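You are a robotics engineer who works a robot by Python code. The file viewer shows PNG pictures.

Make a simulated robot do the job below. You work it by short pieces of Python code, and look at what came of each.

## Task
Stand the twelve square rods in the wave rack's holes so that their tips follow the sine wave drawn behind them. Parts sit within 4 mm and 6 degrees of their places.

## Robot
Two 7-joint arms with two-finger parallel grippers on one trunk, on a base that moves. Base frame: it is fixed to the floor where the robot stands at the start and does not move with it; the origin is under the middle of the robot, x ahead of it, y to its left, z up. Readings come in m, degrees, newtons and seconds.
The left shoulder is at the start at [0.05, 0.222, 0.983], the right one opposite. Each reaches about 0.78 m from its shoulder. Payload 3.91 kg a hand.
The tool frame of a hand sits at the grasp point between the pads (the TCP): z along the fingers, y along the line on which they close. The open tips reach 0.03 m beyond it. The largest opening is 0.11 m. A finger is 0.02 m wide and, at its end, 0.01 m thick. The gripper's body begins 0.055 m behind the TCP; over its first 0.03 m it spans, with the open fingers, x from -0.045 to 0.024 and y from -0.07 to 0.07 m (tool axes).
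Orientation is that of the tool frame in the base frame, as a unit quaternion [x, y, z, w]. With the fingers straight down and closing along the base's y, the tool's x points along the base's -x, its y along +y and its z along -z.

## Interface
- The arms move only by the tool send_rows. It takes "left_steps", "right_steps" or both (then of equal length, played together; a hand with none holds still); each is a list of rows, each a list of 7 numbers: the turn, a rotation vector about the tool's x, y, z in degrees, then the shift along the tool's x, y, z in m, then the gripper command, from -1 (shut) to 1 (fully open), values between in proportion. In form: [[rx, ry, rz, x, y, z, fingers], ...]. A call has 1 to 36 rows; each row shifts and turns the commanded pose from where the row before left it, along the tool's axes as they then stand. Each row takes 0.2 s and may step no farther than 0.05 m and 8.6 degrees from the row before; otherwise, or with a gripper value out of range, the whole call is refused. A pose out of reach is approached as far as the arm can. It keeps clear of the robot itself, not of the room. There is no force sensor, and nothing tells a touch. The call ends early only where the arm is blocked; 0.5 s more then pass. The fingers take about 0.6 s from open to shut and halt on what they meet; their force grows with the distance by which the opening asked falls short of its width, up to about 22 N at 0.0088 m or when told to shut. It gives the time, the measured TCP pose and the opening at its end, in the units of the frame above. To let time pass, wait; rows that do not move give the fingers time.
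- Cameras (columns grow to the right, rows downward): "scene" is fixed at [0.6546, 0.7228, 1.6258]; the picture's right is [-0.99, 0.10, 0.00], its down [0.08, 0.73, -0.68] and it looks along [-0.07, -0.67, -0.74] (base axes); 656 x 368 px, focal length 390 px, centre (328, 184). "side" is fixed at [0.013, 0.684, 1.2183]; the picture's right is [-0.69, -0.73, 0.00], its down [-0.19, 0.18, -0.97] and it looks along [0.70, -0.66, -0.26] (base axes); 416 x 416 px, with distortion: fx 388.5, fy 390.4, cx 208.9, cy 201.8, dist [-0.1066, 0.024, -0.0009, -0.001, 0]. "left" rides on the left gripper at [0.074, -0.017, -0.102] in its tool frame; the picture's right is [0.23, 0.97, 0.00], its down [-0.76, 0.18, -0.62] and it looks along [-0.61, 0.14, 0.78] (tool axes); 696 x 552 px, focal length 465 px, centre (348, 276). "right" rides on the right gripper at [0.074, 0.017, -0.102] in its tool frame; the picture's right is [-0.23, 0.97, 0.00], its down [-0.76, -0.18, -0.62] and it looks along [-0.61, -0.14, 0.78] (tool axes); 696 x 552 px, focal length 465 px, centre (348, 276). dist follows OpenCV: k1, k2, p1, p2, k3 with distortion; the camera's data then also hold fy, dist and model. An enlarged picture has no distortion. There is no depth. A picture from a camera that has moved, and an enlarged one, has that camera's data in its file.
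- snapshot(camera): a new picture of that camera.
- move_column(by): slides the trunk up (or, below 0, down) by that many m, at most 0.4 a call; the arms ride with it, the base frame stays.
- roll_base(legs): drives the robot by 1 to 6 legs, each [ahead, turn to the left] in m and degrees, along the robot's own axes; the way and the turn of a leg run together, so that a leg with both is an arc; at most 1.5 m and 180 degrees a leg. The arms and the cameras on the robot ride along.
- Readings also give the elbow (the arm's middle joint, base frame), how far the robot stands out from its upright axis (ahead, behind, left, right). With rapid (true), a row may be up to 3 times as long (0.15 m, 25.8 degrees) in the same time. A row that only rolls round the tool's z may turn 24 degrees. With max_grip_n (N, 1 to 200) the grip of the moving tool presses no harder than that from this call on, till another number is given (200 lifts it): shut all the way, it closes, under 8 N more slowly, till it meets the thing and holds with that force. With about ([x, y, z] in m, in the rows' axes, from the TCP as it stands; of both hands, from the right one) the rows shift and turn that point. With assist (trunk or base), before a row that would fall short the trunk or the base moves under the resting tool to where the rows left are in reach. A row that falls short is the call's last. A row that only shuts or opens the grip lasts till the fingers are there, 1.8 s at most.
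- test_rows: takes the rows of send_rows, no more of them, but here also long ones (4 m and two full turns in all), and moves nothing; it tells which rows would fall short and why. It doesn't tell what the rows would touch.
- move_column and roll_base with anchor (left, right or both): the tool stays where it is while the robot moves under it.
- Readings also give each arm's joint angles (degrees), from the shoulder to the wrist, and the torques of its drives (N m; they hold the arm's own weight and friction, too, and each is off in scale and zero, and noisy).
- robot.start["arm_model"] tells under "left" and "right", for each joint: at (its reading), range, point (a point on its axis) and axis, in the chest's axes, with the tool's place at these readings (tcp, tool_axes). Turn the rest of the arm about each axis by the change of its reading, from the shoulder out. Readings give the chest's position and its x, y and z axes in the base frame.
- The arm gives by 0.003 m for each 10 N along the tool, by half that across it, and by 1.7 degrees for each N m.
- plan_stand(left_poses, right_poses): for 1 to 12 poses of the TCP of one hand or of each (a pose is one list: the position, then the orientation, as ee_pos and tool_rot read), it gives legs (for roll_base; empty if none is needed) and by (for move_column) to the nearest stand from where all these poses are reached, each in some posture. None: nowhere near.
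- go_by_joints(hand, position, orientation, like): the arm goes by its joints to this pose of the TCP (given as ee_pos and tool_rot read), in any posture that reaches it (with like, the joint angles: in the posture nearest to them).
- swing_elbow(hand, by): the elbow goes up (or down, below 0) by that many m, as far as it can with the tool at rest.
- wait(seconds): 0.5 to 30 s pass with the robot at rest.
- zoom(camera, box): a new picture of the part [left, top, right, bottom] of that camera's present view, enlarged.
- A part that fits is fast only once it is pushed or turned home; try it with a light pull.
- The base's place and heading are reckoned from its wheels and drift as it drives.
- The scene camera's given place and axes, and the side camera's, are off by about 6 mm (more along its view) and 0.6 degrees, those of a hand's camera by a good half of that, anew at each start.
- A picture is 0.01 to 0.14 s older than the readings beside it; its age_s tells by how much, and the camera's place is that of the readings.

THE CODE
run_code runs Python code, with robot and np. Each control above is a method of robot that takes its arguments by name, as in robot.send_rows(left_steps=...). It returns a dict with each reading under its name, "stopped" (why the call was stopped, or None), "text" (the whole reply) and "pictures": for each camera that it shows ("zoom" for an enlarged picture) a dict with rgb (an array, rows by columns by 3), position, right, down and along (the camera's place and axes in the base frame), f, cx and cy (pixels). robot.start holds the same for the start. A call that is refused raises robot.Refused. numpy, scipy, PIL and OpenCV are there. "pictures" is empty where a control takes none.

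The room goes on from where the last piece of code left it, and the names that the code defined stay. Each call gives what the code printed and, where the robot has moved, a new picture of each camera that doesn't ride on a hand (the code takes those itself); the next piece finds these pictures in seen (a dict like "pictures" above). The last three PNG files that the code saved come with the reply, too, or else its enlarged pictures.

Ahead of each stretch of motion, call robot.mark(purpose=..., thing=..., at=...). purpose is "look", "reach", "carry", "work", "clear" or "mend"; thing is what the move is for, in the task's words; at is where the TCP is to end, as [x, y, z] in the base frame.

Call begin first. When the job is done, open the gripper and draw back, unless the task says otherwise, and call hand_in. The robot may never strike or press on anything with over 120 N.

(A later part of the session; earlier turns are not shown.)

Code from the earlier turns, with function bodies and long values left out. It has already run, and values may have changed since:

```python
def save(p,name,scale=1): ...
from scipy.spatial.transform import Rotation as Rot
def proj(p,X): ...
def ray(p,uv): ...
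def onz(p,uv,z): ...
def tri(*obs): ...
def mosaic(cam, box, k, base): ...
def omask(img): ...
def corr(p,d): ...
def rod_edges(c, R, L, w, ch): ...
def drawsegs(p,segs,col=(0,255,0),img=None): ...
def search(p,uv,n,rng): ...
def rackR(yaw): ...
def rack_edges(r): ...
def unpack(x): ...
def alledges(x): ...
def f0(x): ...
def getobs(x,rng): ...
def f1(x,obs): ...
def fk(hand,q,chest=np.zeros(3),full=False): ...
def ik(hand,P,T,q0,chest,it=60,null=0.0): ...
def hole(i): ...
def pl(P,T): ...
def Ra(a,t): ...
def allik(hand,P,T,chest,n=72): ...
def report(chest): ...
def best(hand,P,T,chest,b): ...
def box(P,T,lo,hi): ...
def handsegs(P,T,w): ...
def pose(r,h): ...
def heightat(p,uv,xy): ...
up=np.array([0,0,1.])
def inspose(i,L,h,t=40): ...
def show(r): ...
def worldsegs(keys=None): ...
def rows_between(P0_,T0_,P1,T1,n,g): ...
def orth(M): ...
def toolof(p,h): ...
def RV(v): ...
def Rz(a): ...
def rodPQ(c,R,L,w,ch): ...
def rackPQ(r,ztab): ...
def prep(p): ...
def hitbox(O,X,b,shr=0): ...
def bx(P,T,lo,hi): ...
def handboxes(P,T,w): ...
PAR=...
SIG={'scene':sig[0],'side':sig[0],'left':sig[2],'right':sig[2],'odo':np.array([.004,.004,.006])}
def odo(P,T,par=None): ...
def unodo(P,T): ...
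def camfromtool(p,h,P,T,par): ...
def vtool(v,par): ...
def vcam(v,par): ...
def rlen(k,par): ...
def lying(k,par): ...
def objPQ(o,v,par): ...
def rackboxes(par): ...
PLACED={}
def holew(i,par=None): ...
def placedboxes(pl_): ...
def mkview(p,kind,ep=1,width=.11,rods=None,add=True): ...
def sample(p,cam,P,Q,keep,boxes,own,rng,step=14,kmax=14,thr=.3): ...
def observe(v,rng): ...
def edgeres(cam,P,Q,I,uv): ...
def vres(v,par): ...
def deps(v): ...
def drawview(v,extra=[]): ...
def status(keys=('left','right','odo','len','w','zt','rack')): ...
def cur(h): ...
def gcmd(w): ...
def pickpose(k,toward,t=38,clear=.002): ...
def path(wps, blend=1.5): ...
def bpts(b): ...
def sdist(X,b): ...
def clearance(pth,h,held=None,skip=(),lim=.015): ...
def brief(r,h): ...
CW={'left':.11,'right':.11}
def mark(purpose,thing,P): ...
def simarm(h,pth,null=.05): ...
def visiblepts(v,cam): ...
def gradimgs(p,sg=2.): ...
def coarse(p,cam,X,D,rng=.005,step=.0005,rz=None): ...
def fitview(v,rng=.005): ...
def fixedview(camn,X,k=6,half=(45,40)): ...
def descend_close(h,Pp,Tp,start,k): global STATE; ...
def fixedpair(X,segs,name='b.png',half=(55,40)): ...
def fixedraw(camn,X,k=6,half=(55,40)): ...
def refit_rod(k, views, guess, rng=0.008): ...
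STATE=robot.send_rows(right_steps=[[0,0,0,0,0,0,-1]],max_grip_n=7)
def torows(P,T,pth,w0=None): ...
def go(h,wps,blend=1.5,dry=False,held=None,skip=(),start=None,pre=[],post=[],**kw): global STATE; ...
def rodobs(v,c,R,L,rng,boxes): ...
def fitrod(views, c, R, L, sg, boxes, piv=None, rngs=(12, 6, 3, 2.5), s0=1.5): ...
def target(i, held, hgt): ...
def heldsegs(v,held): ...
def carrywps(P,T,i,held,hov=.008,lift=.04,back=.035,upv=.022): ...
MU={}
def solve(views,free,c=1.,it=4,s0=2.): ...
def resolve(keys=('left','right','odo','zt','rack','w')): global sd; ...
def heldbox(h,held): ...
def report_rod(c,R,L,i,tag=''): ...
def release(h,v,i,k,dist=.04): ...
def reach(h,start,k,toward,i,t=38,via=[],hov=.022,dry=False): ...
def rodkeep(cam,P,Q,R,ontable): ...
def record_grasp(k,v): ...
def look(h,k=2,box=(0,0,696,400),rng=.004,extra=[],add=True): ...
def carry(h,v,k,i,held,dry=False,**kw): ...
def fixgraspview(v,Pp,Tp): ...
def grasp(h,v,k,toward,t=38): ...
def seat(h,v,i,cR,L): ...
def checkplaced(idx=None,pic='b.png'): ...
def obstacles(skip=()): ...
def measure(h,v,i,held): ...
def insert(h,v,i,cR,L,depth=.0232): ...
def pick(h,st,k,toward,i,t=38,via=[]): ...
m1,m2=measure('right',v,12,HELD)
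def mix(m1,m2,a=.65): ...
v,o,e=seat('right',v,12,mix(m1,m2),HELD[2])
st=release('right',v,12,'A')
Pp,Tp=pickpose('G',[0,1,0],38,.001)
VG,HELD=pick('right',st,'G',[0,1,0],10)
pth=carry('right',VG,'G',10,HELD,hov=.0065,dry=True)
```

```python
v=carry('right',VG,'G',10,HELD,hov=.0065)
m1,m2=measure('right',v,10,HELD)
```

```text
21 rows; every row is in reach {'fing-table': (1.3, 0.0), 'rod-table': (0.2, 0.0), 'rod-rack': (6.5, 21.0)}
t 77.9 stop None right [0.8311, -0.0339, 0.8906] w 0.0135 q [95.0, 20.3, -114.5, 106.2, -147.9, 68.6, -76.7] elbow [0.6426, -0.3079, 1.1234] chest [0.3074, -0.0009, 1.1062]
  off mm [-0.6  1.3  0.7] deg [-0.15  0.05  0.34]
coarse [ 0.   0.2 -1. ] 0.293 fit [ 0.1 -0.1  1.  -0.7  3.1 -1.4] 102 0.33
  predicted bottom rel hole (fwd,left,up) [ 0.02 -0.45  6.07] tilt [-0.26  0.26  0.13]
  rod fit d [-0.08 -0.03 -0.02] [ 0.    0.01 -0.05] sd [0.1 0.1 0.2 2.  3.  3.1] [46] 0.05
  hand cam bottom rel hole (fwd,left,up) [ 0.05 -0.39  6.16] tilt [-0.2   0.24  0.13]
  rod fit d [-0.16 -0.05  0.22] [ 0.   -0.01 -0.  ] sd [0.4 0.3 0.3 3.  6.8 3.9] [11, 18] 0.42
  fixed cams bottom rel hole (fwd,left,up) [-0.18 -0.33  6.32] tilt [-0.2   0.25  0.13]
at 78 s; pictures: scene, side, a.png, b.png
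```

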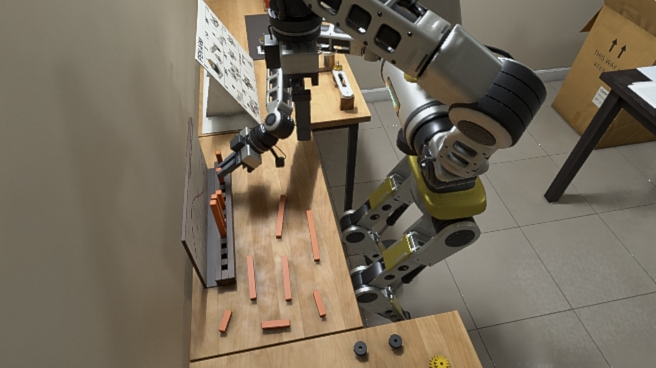

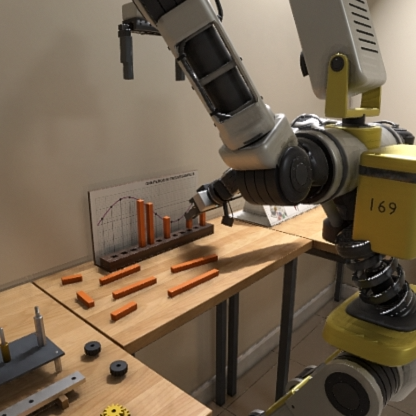

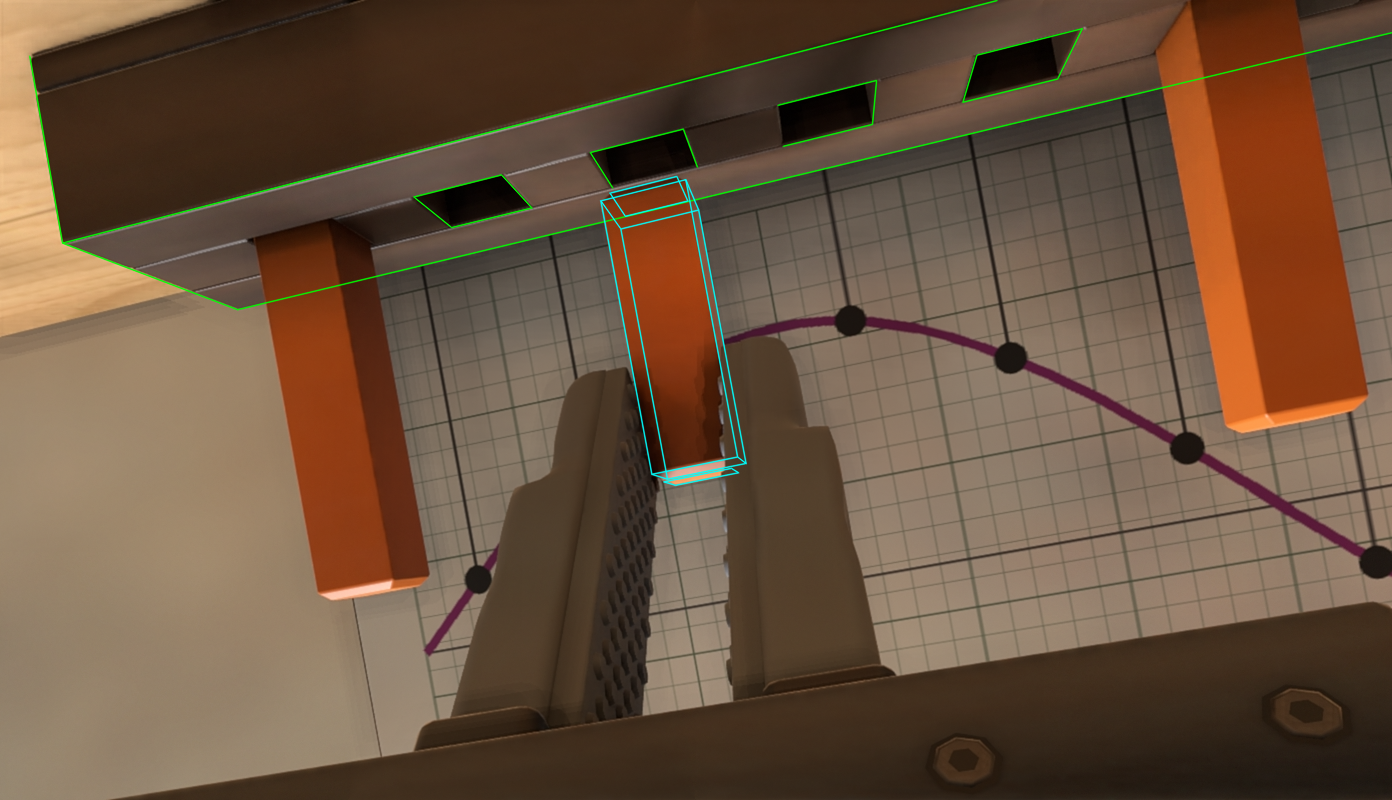

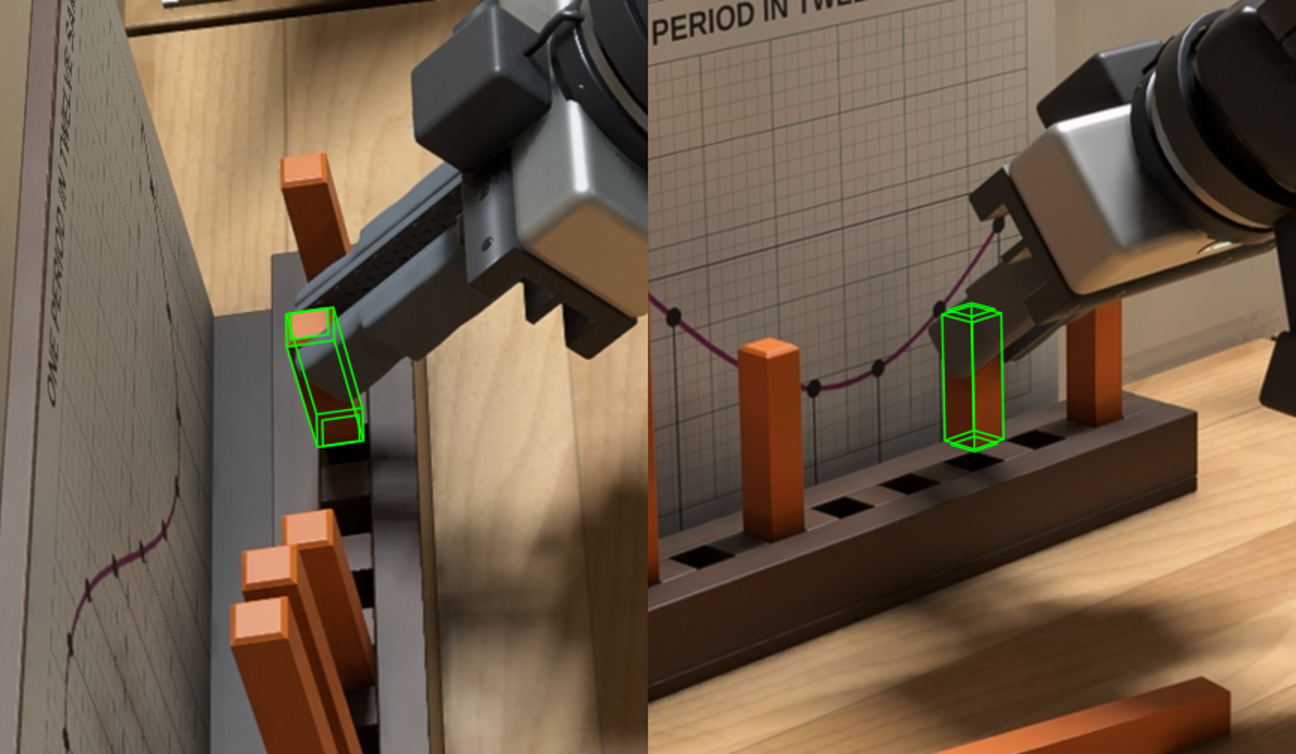

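```python
v,o,e=seat('right',v,10,mix(m1,m2),HELD[2])
```

```text
6 rows; every row is in reach {'rod-rack': (-14.7, 4.5), 'fing-rack': (3.6, 6.0), 'rod-table': (6.6, 6.0)}
t 79.4 stop None right [0.8313, -0.0344, 0.8615] w 0.0135 q [91.2, 19.2, -116.2, 104.1, -152.6, 68.1, -73.9] elbow [0.6438, -0.305, 1.1013] chest [0.3076, -0.0007, 1.1062]
  off mm [-0.5  0.9  1.5] deg [ 0.17 -0.41 -0.18]
  force by arm [-2.  -0.9  0.9]
coarse [-0.9  1.1 -0.3] 0.293 fit [ 1.3 -1.4  0.2 -0.9 -0.8  1.8] 86 0.39
  seated (by hand pose) bottom rel hole (fwd,left,up) [ -0.15   0.58 -22.81] tilt [ 0.08 -0.33 -0.08]
at 79 s; pictures: scene, side, a.png, b.png
```

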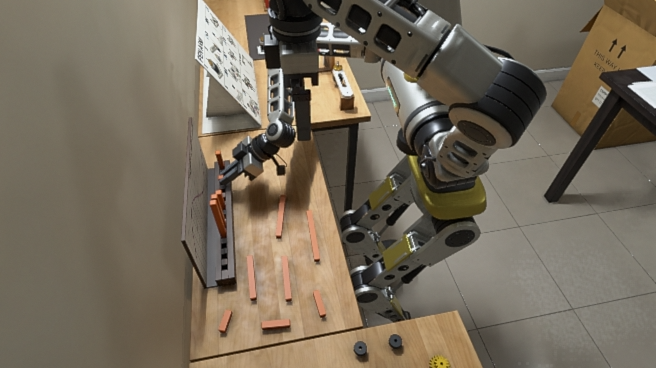

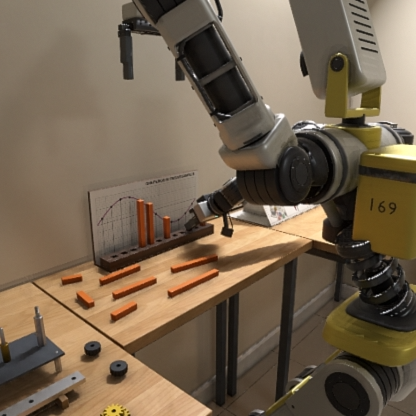

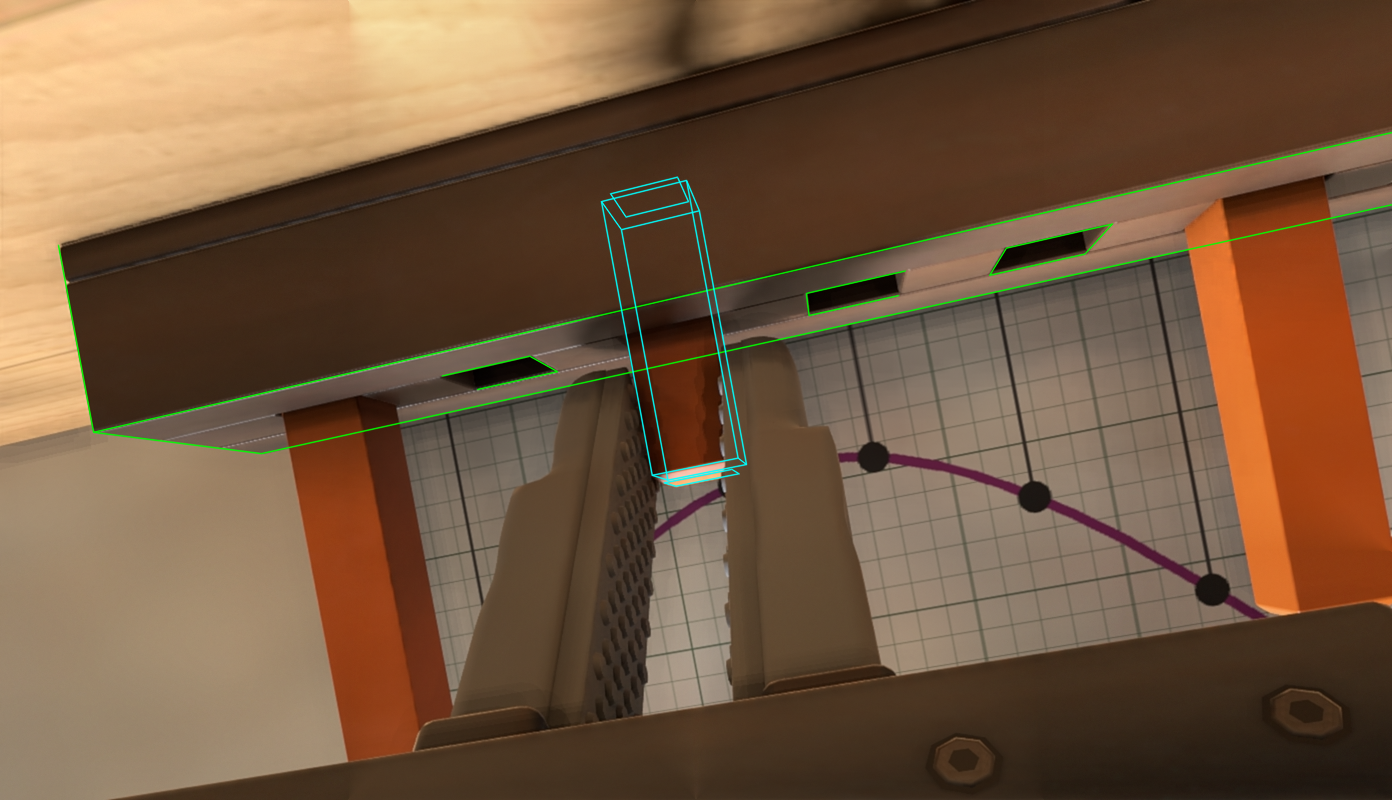

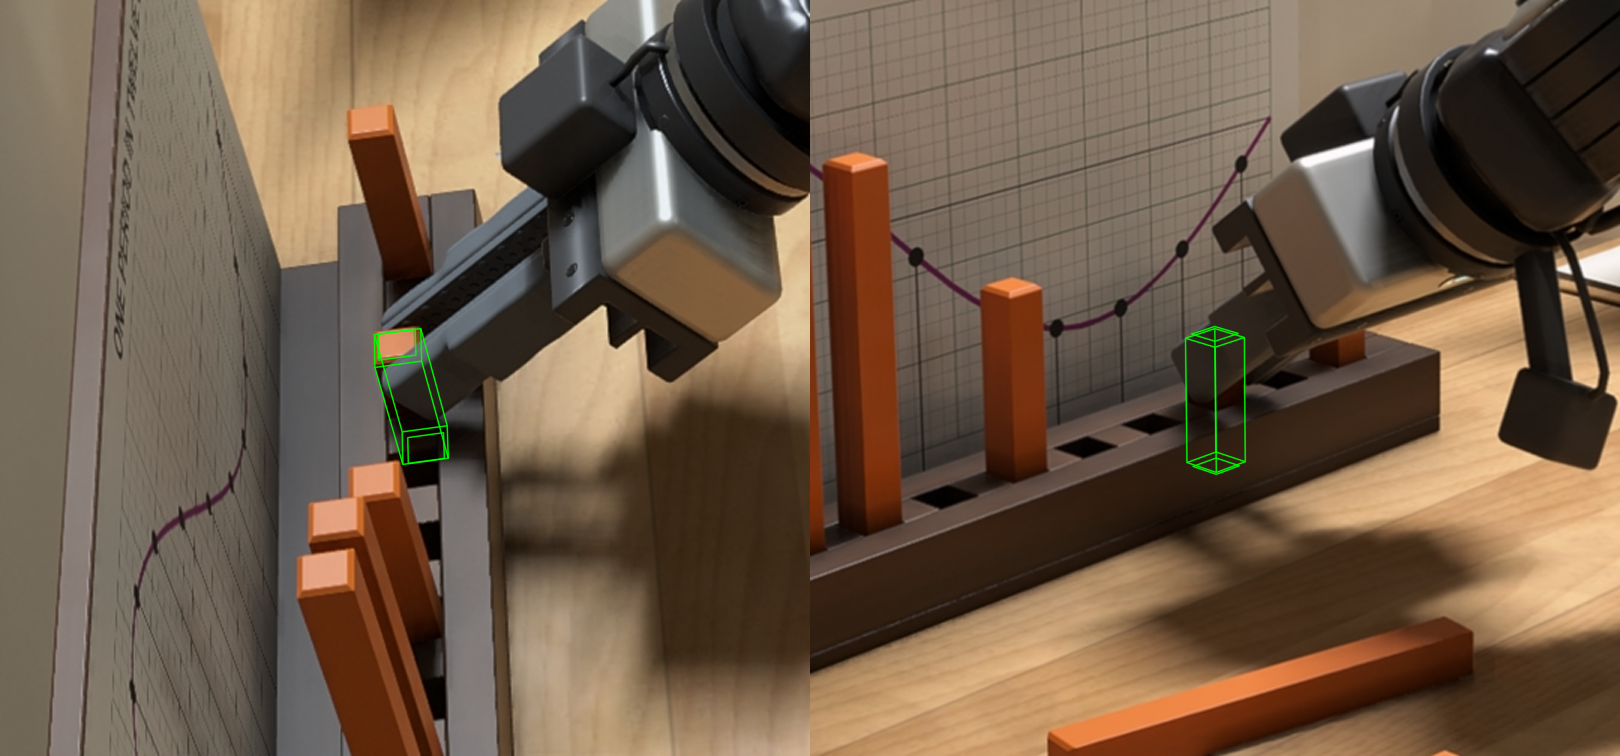

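```python
Pt,Tt=vtool(v,PAR);PLACED[10]='G';CW['right']=.0205
Pk=np.array([.70,-.29,.97]);Tk=Rot.from_rotvec(np.array([0,1,0])*np.radians(27)).as_matrix()@Tt
wps=[(Pt-Tt[:,2]*.05,Tt,.0205,.025),(Pk,Tk,.0205)]
pre=[[0,0,0,0,0,0,gcmd(.0205)]]
pth=go('right',wps,blend=1.5,start=(Pt,Tt),pre=pre,skip=('G',),dry=True);simarm('right',pth[::3])
mark('clear','46 mm rod in hole 10',Pk)
go('right',wps,blend=1.5,start=(Pt,Tt),pre=pre,skip=('G',))
checkplaced()
resolve()
pth=reach('left',cur('left'),'H',[0,-1,0],1,dry=True,hov=.03);simarm('left',pth[::2])
```

```text
12 rows; every row is in reach {'fing-rack': (4.0, 0.0)}
[  91.   20. -116.  106. -153.   69.  -74.] 0.0 [ 0.64 -0.31  1.1 ]
[  97.   31. -114.  122. -146.   74.  -77.] 0.0 [ 0.62 -0.36  1.13]
[ 105.   56. -111.  133. -127.   68.  -97.] 0.0 [ 0.54 -0.46  1.15]
[ 112.   78. -107.  132. -103.   72. -127.] 0.0 [ 0.43 -0.51  1.13]
12 rows; every row is in reach {'fing-rack': (4.0, 0.0)}
t 82.5 stop None right [0.6971, -0.2888, 0.9713] w 0.0204 q [121.0, 79.8, -114.8, 131.7, -99.3, 72.0, -130.4] elbow [0.4203, -0.5122, 1.1361] chest [0.3064, 0.0003, 1.1069]
  off mm [-0.9  0.5  1.3] deg [0.29 0.03 0.48]
  rack moved mm [ 0.05 -0.05] deg -0.0
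  rod fit d [-0.27 -0.18  0.4 ] [0.67 0.18 0.14] sd [0.4 0.3 0.2 8.7 2.4 3.3] [62, 87] 0.25
 hole 4 D tip (fwd,left,up) [ -0.8   0.5 129.3] depth 23.5 lean 0.2
  rod fit d [-0.42  0.08  0.05] [0.93 0.15 0.07] sd [0.4 0.3 0.2 9.3 2.9 3.9] [44, 78] 0.16
 hole 5 C tip (fwd,left,up) [-4.000e-01  1.000e-01  1.151e+02] depth 23.4 lean 0.2
  rod fit d [-0.39  0.13 -0.14] [0.35 0.08 0.02] sd [ 0.4  0.4  0.3 12.7  7.2  9.6] [22, 40] 0.27
 hole 7 B tip (fwd,left,up) [ 0.  -0.1 62.1] depth 23.4 lean 0.1
  rod fit d [-0.2  -0.18 -0.01] [-0.06  0.19  0.66] sd [ 0.4  0.5  0.4 17.8 17.5 21.5] [8, 17] 0.17
 hole 10 G tip (fwd,left,up) [-0.1  0.6 23.2] depth 23.6 lean 0.7
  rod fit d [-0.59 -0.13  0.16] [-0.02  0.39  0.41] sd [ 0.4  0.4  0.3 15.9  7.3 10.1] [24, 37] 0.23
 hole 12 A tip (fwd,left,up) [-0.7  0.7 62.3] depth 23.2 lean 0.6
  left [ 3.79 -1.37  3.45 -1.84  5.08 -1.95] +- [1.2 1.3 1.2 1.7 2.1 1.6]
  right [ 0.33  2.22 -1.75  5.32 -3.44  4.54] +- [0.3 0.2 0.5 0.9 1.1 0.9]
  odo [ 1.81 -1.54  1.58] +- [1.  1.  1.4]
  zt [799.77] +- [0.5]
  rack [848.79  70.68  81.62 829.45  29.96  15.09 388.96  43.17] +- [1.1 1.  1.8 0.5 0.  0.  0.5 0.1]
  w [13.85  1.52] +- [0.1 0.3]
17 rows; every row is in reach {'fing-rack': (11.9, 17.0)}
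[ -14.  143.   51.   86.  145. -111.   40.] 0.0 [0.43 0.39 1.34]
[ -19.  138.   51.   91.  144. -105.   52.] 0.0 [0.44 0.41 1.32]
[-25. 133.  49.  95. 142. -97.  64.] 0.0 [0.46 0.43 1.3 ]
[-32. 129.  47.  98. 141. -89.  74.] 0.0 [0.47 0.45 1.27]
[-39. 125.  44.  98. 140. -80.  82.] 0.0 [0.48 0.46 1.24]
[-47. 123.  42.  97. 140. -70.  88.] 0.0 [0.49 0.46 1.21]
[-56. 123.  41.  94. 144. -60.  92.] 0.0 [0.51 0.47 1.19]
[-66. 123.  41.  90. 149. -51.  93.] 0.0 [0.52 0.46 1.16]
[-66. 127.  35.  88. 156. -47.  87.] 0.0061 [0.53 0.45 1.17]
at 82 s; pictures: scene, side, b.png
```

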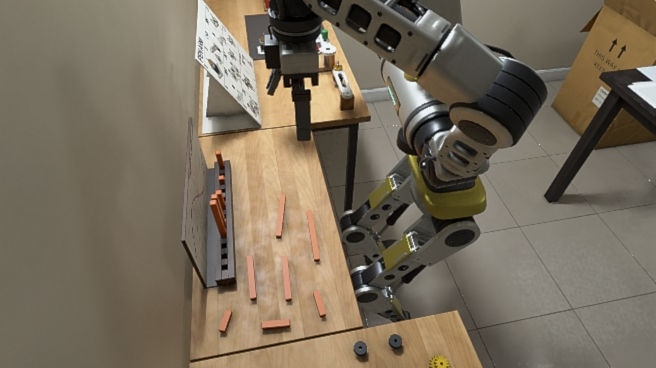

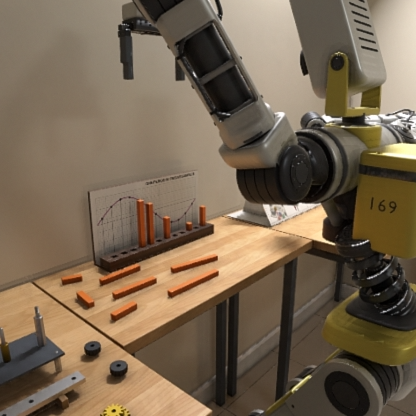

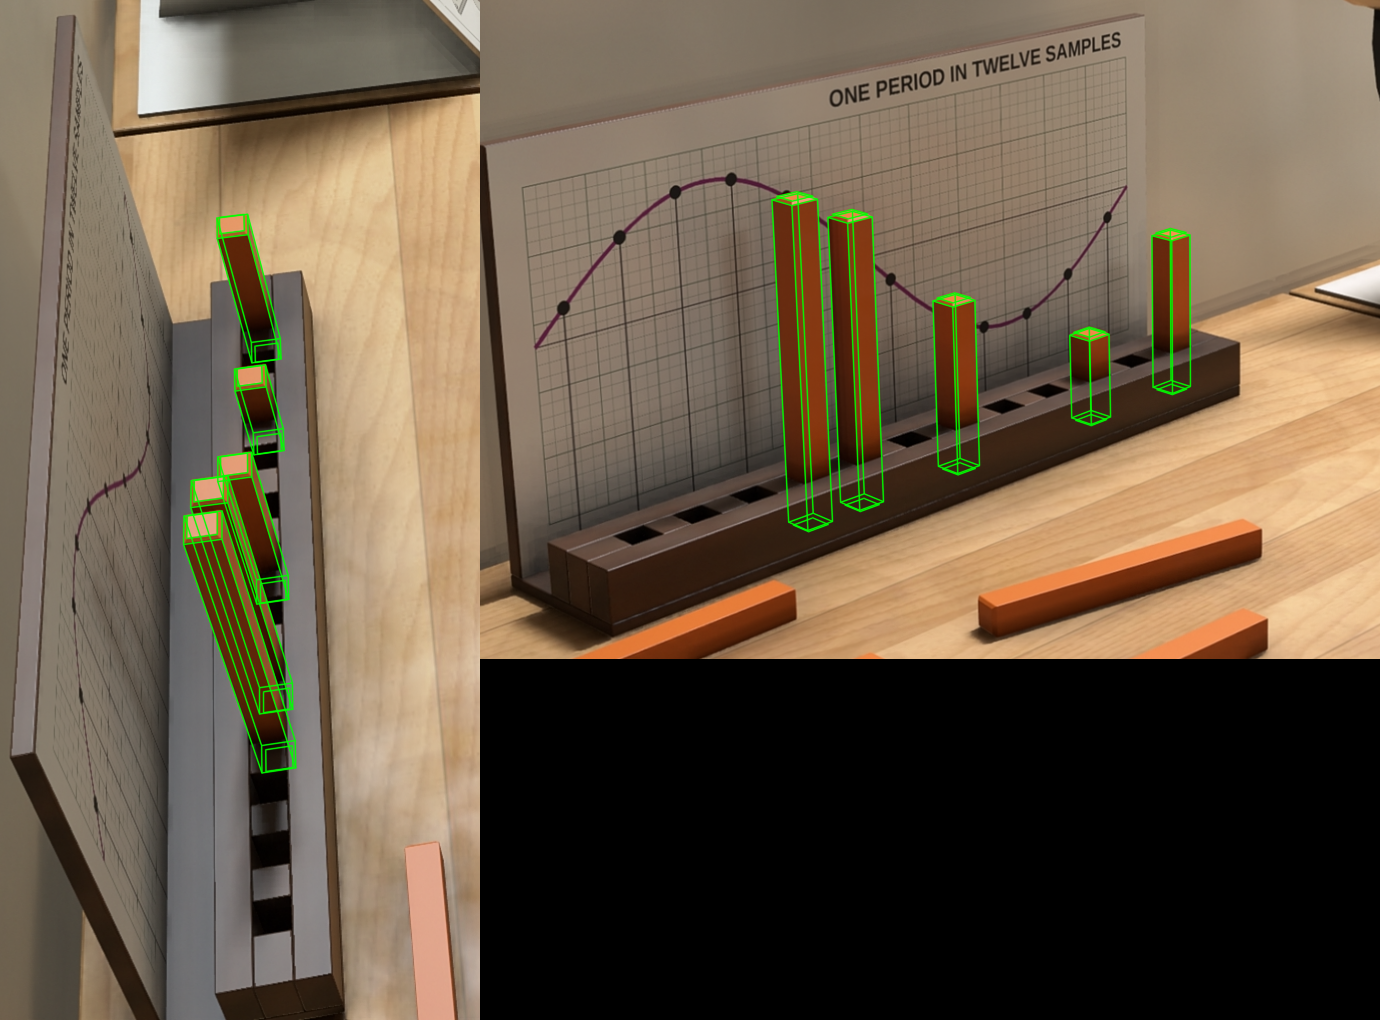

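```python
ch=np.array(STATE['chest position']);q0=np.array(STATE['left_joint angles'])
for k in 'HIFEJ':
    Pp,Tp=pickpose(k,[0,-1,0],38,.001);Ps=Pp+up*.10
    q,el,mg=allik('left',Ps,Tp,ch);ok=np.where((mg>15)&(q[:,5]<0)&(q[:,1]<90)&(el[:,2]>.98))[0]
    print(k)
    for i in ok[::2]:
        tr=[fk('left',q0+(q[i]-q0)*u,ch) for u in np.linspace(0,1,21)];Ps_=np.array([t[0] for t in tr])
        dline=np.linalg.norm(np.cross(Ps_-Ps_[0],(Ps_[-1]-Ps_[0])/np.linalg.norm(Ps_[-1]-Ps_[0])),axis=1).max()
        print('  ',q[i].round(),round(mg[i]),el[i].round(2),'len',np.linalg.norm(np.diff(Ps_,axis=0),axis=1).sum().round(2),'dev',dline.round(3),'minz',Ps_[:,2].min().round(3),'max x,y',Ps_[:,:2].max(0).round(2),clearance([(a,b,.11) for a,b in tr],'left',lim=.04))
```

```text
H
   [ 47.  54. -32.  91.  99. -90. 121.] 25 [0.5  0.46 0.99] len 0.64 dev 0.221 minz 0.931 max x,y [0.78 0.46] {'fing-board': (np.float64(29.9), 20.0)}
   [ 55.  60. -46.  91. 106. -83. 120.] 32 [0.5  0.47 1.02] len 0.64 dev 0.222 minz 0.931 max x,y [0.78 0.46] {'fing-board': (np.float64(29.9), 20.0)}
   [ 67.  64. -64.  91. 113. -77. 117.] 38 [0.5  0.48 1.06] len 0.64 dev 0.226 minz 0.931 max x,y [0.78 0.47] {'fing-board': (np.float64(29.9), 20.0)}
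   [ 83.  66. -85.  91. 121. -70. 114.] 43 [0.5  0.49 1.09] len 0.65 dev 0.231 minz 0.931 max x,y [0.78 0.47] {'fing-board': (np.float64(29.9), 20.0)}
   [ 100.   65. -108.   91.  130.  -64.  109.] 34 [0.5  0.48 1.12] len 0.66 dev 0.235 minz 0.931 max x,y [0.78 0.48] {'fing-board': (np.float64(29.9), 20.0)}
   [ 113.   61. -127.   91.  140.  -59.  104.] 20 [0.5  0.48 1.16] len 0.66 dev 0.233 minz 0.931 max x,y [0.78 0.47] {'fing-board': (np.float64(29.9), 20.0)}
I
   [ 26.  65. -16. 109. 105. -88. 122.] 27 [0.43 0.49 1.  ] len 0.52 dev 0.163 minz 0.931 max x,y [0.7  0.42] {}
   [ 35.  72. -30. 109. 111. -81. 120.] 34 [0.43 0.5  1.03] len 0.52 dev 0.164 minz 0.931 max x,y [0.7  0.42] {}
   [ 57.  78. -57. 109. 117. -73. 116.] 35 [0.43 0.51 1.07] len 0.55 dev 0.181 minz 0.931 max x,y [0.7  0.43] {}
   [  98.   79. -104.  109.  124.  -66.  112.] 35 [0.43 0.51 1.11] len 0.6 dev 0.213 minz 0.931 max x,y [0.7  0.46] {}
F
E
   [ 56.  43. -53. 112.  95. -80. 142.] 30 [0.55 0.41 0.99] len 0.73 dev 0.257 minz 0.93 max x,y [0.72 0.43] {}
   [ 66.  47. -66. 112. 101. -71. 141.] 31 [0.56 0.43 1.03] len 0.73 dev 0.254 minz 0.931 max x,y [0.72 0.43] {}
   [ 78.  50. -80. 112. 107. -63. 139.] 32 [0.56 0.44 1.07] len 0.73 dev 0.251 minz 0.931 max x,y [0.73 0.43] {'fing-in4': (np.float64(38.4), 17.5)}
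   [ 91.  50. -96. 112. 114. -55. 135.] 32 [0.56 0.44 1.11] len 0.73 dev 0.248 minz 0.931 max x,y [0.73 0.43] {'fing-in4': (np.float64(35.2), 17.5)}
   [ 103.   48. -111.  112.  123.  -48.  130.] 32 [0.57 0.43 1.15] len 0.72 dev 0.242 minz 0.931 max x,y [0.74 0.43] {'fing-in4': (np.float64(32.2), 16.0)}
   [ 113.   44. -124.  112.  133.  -41.  123.] 23 [0.57 0.42 1.18] len 0.72 dev 0.233 minz 0.931 max x,y [0.74 0.42] {'fing-in4': (np.float64(38.9), 15.5)}
J
   [-20.  63.  35. 113. 107. -97. 116.] 18 [0.33 0.49 0.98] len 0.42 dev 0.079 minz 0.93 max x,y [0.65 0.39] {}
   [-33.  69.  41. 113. 112. -89. 113.] 26 [0.32 0.51 1.02] len 0.4 dev 0.064 minz 0.93 max x,y [0.67 0.37] {}
   [ 135.   11.  131.  113. -123.  -75.    9.] 16 [0.57 0.3  1.3 ] len 1.81 dev 0.647 minz 0.838 max x,y [0.64 0.76] {'fing-table': (np.float64(2.0), 16.0), 'body-post': (np.float64(-25.1), 18.0), 'fing-post': (np.float64(-49.6), 17.0), 'cam-post': (np.float64(22.0), 17.0)}
   [ 128.    6.  126.  113. -117.  -82.    5.] 21 [0.6  0.27 1.28] len 1.7 dev 0.617 minz 0.858 max x,y [0.64 0.77] {'fing-table': (np.float64(10.7), 16.0), 'fing-post': (np.float64(-49.6), 16.5), 'body-post': (np.float64(-15.5), 18.0), 'cam-post': (np.float64(33.9), 17.0)}
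   [ 121.    2.  121.  113. -111.  -90.    1.] 25 [0.62 0.25 1.25] len 1.6 dev 0.586 minz 0.872 max x,y [0.64 0.77] {'fing-post': (np.float64(-44.3), 16.5), 'fing-table': (np.float64(23.3), 16.0), 'body-post': (np.float64(-7.7), 18.0)}
   [ 114.   -2.  115.  113. -106.  -98.   -1.] 17 [0.63 0.23 1.22] len 1.49 dev 0.554 minz 0.885 max x,y [0.64 0.76] {'fing-post': (np.float64(-25.0), 16.5), 'fing-table': (np.float64(35.5), 17.0), 'body-post': (np.float64(-0.3), 18.0)}
at 82 s; pictures: none, as the robot has not moved
```

```python
Pp,Tp=pickpose('I',[0,-1,0],38,.001);Ps=Pp+up*.08
q,el,mg=allik('left',Ps,Tp,ch,180);i=np.abs(q-[30,69,-26,108,110,-80,119]).sum(1).argmin();like=q[i];print(like.round(),el[i])
tr=[fk('left',q0+(like-q0)*u,ch) for u in np.linspace(0,1,21)];print(clearance([(a,b,.11) for a,b in tr],'left',lim=.06),np.array([t[0] for t in tr])[::4].round(3))
Pu,Tu=unodo(Ps,Tp)
mark('reach','113 mm rod for hole 1',Pp)
STATE=robot.go_by_joints(hand='left',position=[float(a) for a in Pu],orientation=[float(a) for a in Rot.from_matrix(Tu).as_quat()],like=[float(a) for a in like]);brief(STATE,'left')
v=look('left',rng=.006);save(drawview(v,handsegs(*vtool(v,PAR),STATE['left_width'])[:24]),'a.png')
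```

```text
[ 30.  71. -28. 108. 108. -80. 118.] [0.42589193 0.50021338 1.02316285]
{} [[0.637 0.233 1.28 ]
 [0.648 0.337 1.239]
 [0.654 0.404 1.162]
 [0.665 0.417 1.065]
 [0.682 0.37  0.974]
 [0.695 0.273 0.911]]
t 85.6 stop None left [0.6941, 0.2744, 0.9098] w 0.1101 q [29.1, 70.9, -27.1, 108.3, 108.5, -79.6, 118.3] elbow [0.4284, 0.5001, 1.0227] chest [0.3063, 0.0003, 1.1073]
coarse [ 0.4  0.6 -0.1] 0.299 fit [-0.9 -0.8 -0.   0.2 -1.5  0.6] 111 0.18
at 86 s; pictures: scene, side, a.png
```

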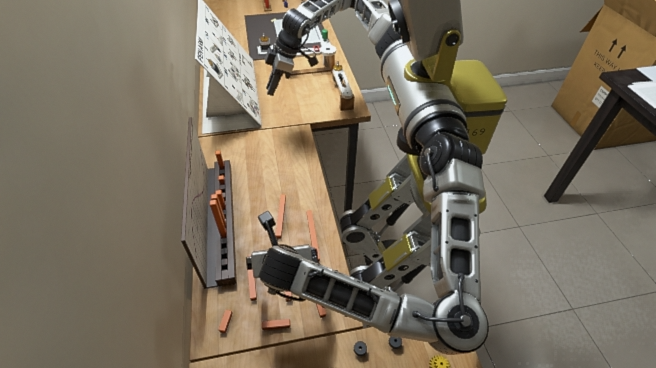

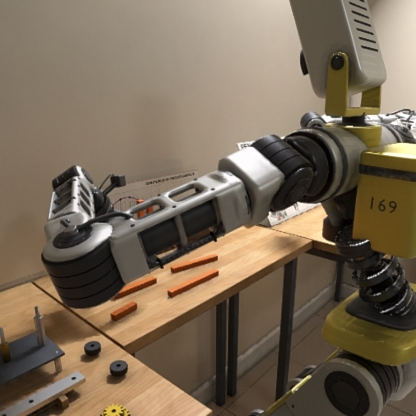

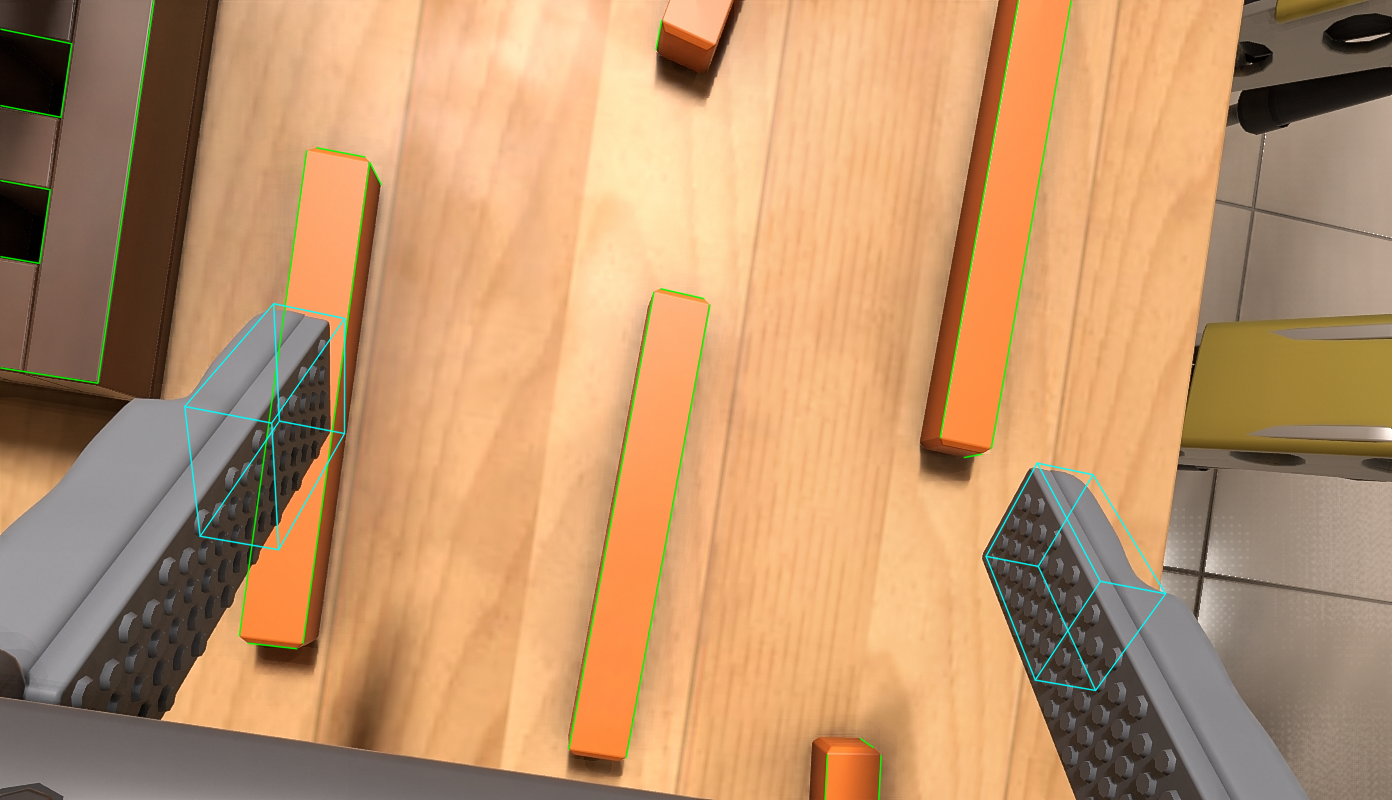

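```python
MU['left']=np.array([0,PAR['left'][1]+.00145,0,0,0,0]);SIG['left']=SIG['left'].copy();SIG['left'][1]=.0003
resolve();print(PAR[v['id']]*1000)
Pp,Tp=pickpose('I',[0,-1,0],38,.001)
go('left',[(Pp+up*.022,Tp,.028,.025)],start=vtool(v,PAR))
v=look('left');resolve(('left','zt'));save(drawview(v,handsegs(*vtool(v,PAR),STATE['left_width'])[:24]),'a.png')
Pp,Tp=pickpose('I',[0,-1,0],38,.001);dd=(Pp-vtool(v,PAR)[0])*1000;print(dd.round(1),(Pp-cur('left')[0])*1000)
assert np.abs(dd[:2]).max()<3.5 and abs(dd[2]+22)<2.5
VG,HELD=grasp('left',v,'I',[0,-1,0])
pth=carry('left',VG,'I',1,HELD,hov=.008,dry=True);simarm('left',pth[::3])
```

```text
left [ 4.02  0.    3.72 -0.48  4.81 -1.14] +- [0.9 0.3 0.9 1.2 1.7 1.3]
  right [ 0.38  2.22 -1.7   5.12 -3.5   4.53] +- [0.3 0.2 0.5 0.9 1.1 0.9]
  odo [ 1.8  -1.59  1.88] +- [1.  1.  1.4]
  zt [799.67] +- [0.5]
  rack [848.8   70.9   81.85 829.36  29.97  15.1  389.1   43.21] +- [1.1 1.  1.7 0.4 0.  0.  0.5 0.1]
  w [13.85  1.53] +- [0.  0.3]
[ 0.23804381 -0.21584807 -0.00548774 -0.02509667 -0.12641079  0.09638315]
4 rows; every row is in reach {'fing-I': (11.5, 4.0)}
t 86.8 stop None left [0.6928, 0.2751, 0.8502] w 0.0286 q [23.3, 68.5, -29.8, 104.9, 104.7, -74.4, 112.2] elbow [0.4212, 0.4967, 1.005] chest [0.3064, 0.0003, 1.1073]
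  off mm [-0.9  0.8 -2.3] deg [-0.05  0.12 -0.17]
coarse [ 0.1 -0.5 -0. ] 0.298 fit [ 0.2  0.4 -0.2  1.1  1.7 -1.7] 73 0.08
  left [ 3.85 -0.02  3.65 -0.65  5.02 -1.14] +- [0.7 0.3 0.7 1.1 1.5 1.3]
  zt [799.7] +- [0.4]
[ -0.1  -0.2 -21.5] [  0.81869293  -0.84366977 -19.70163554]
5 rows; every row is in reach {'fing-table': (1.0, 3.0)}
t 89.0 stop None left [0.693, 0.2747, 0.8298] w 0.0136 q [21.2, 67.4, -30.7, 103.7, 103.2, -72.0, 109.8] elbow [0.4202, 0.4929, 1.0019] chest [0.3064, 0.0003, 1.1073]
  off mm [-0.6  0.4 -0.7] deg [-0.04 -0.24 -0.23]
coarse [-0.2  1.5  1. ] 0.3 fit [ 0.4 -1.4 -1.1  0.3  1.5 -0.7] 38 0.04
  rod fit d [ 0.03  0.05 -0.03] [ 0.    0.   -0.01] sd [0.3 0.1 0.6 2.  2.  2. ] [32] 0.15
  in tool [-9.09 -0.41 23.38] [ 0.7866 -0.0035  0.6174] axis off 5.77 apex from foot 53.63
21 rows; every row is in reach {'fing-table': (1.1, 0.0), 'rod-table': (-0.1, 0.0), 'rod-rack': (8.0, 21.0)}
[ 23.  67. -31. 104. 103. -73. 111.] 0.0 [0.42 0.49 1.  ]
[ 32.  68. -33. 110.  96. -78. 111.] 0.0 [0.43 0.49 1.01]
[ 40.  65. -39. 116.  81. -83. 106.] 0.0 [0.46 0.49 1.01]
[ 47.  62. -46. 121.  66. -85.  98.] 0.0 [0.48 0.48 1.01]
[ 51.  60. -53. 126.  50. -86.  89.] 0.0 [0.49 0.47 1.02]
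[ 53.  60. -60. 130.  34. -83.  79.] 0.0 [0.49 0.47 1.02]
[ 52.  58. -64. 126.  22. -76.  71.] 0.0 [0.5  0.47 1.01]
at 89 s; pictures: scene, side, a.png, c.png
```

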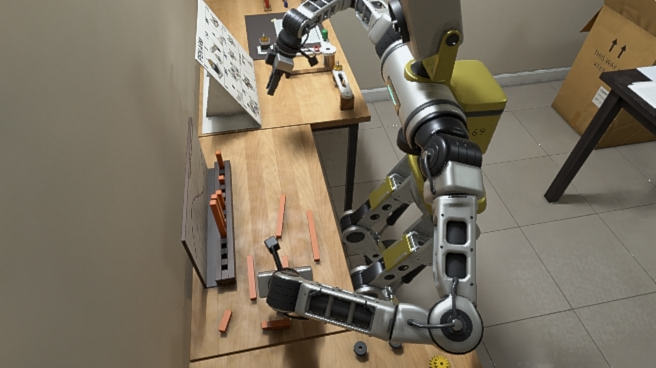

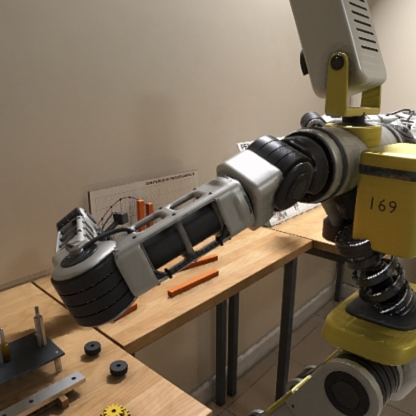

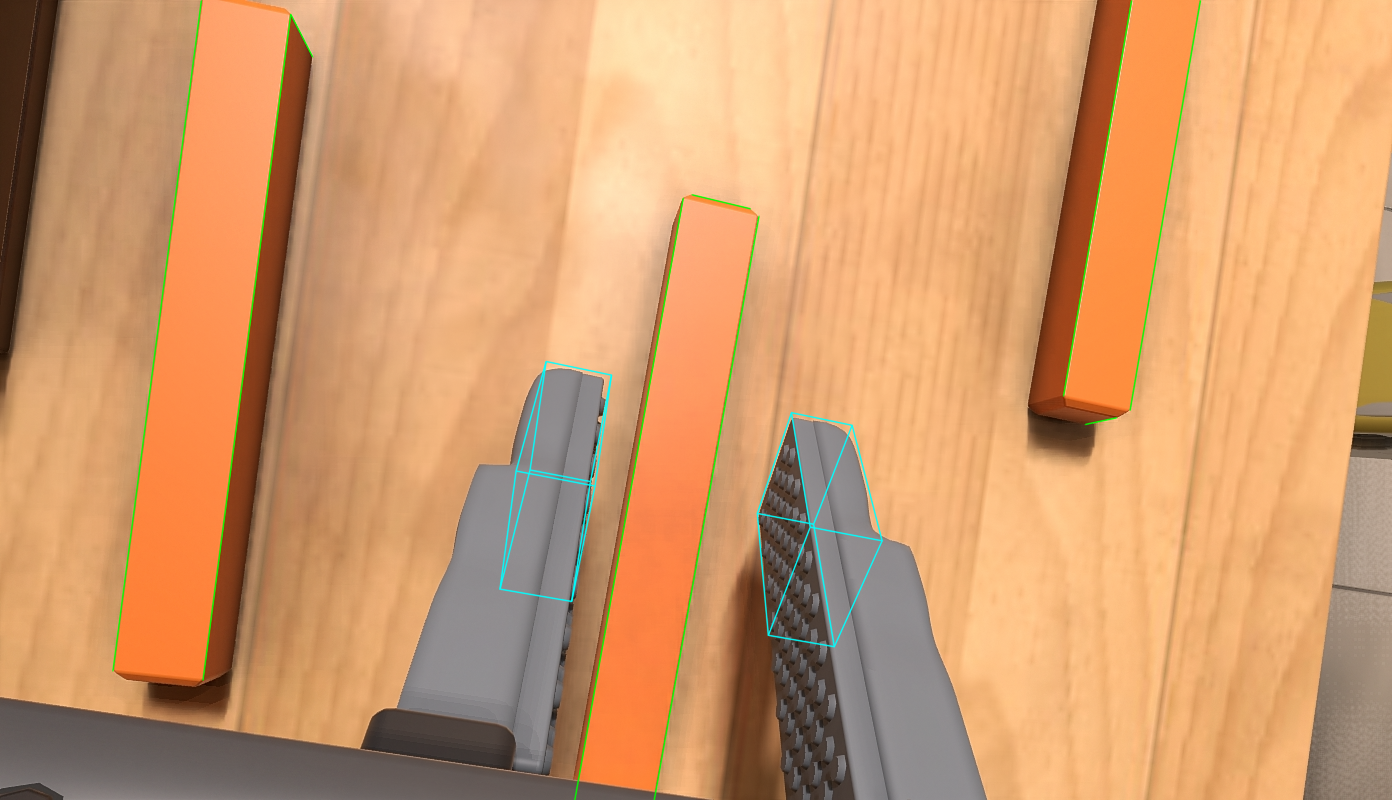

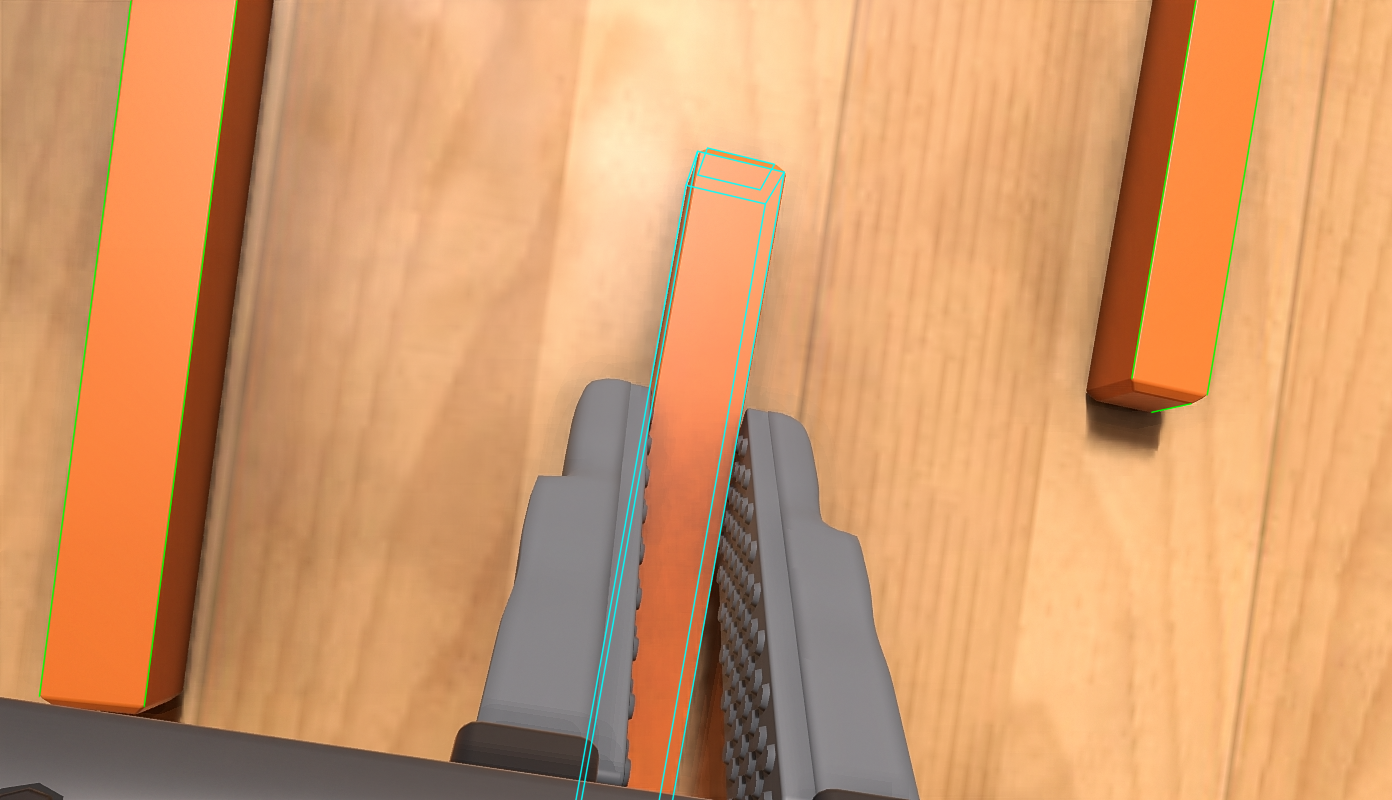

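```python
v=carry('left',VG,'I',1,HELD,hov=.008)
resolve(('left','odo','zt','rack'));HELD=record_grasp('I',VG)
m1,m2=measure('left',v,1,HELD)
```

```text
21 rows; every row is in reach {'fing-table': (1.1, 0.0), 'rod-table': (-0.1, 0.0), 'rod-rack': (8.0, 21.0)}
t 93.6 stop None left [0.8103, 0.2368, 0.9003] w 0.0136 q [47.4, 56.0, -59.0, 122.6, 20.6, -74.3, 67.6] elbow [0.4985, 0.4585, 0.9931] chest [0.306, 0.0004, 1.1066]
  off mm [ 0.3  2.5 -1.4] deg [ 0.16 -0.13  0.1 ]
coarse [-0.2  1.   2.9] 0.287 fit [ 0.4 -1.2 -2.6  1.3  2.3  3.4] 72 0.37
  left [ 4.66 -0.11  4.33 -0.58  4.02 -1.49] +- [0.6 0.3 0.6 1.1 1.4 1.1]
  odo [ 1.38 -1.42  1.96] +- [1.  1.  1.3]
  zt [799.97] +- [0.4]
  rack [848.24  71.03  82.28 829.68  29.96  15.09 389.    43.21] +- [1.  0.9 1.7 0.4 0.  0.  0.4 0.1]
  rod fit d [ 0.03 -0.23 -0.25] [ 0.    0.   -0.29] sd [0.2 0.1 0.5 2.  2.  1.6] [43] 0.13
  in tool [-8.46 -0.3  24.26] [0.7864 0.0018 0.6177] axis off 5.47 apex from foot 54.62
  predicted bottom rel hole (fwd,left,up) [-0.31  1.34  7.37] tilt [ 0.46 -0.21  0.31]
  rod fit d [ 0.02  0.06 -0.  ] [-0.    0.01  0.1 ] sd [0.1 0.1 0.2 2.  2.9 1.5] [38] 0.11
  hand cam bottom rel hole (fwd,left,up) [-0.29  1.18  7.35] tilt [ 0.35 -0.22  0.31]
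  rod fit d [ 0.08 -0.06  0.13] [-0.01 -0.16 -0.02] sd [0.4 0.3 0.1 3.  2.5 3. ] [47, 2] 0.23
  fixed cams bottom rel hole (fwd,left,up) [-0.57  1.26  7.27] tilt [ 0.37 -0.06  0.32]
at 94 s; pictures: scene, side, a.png, b.png
```

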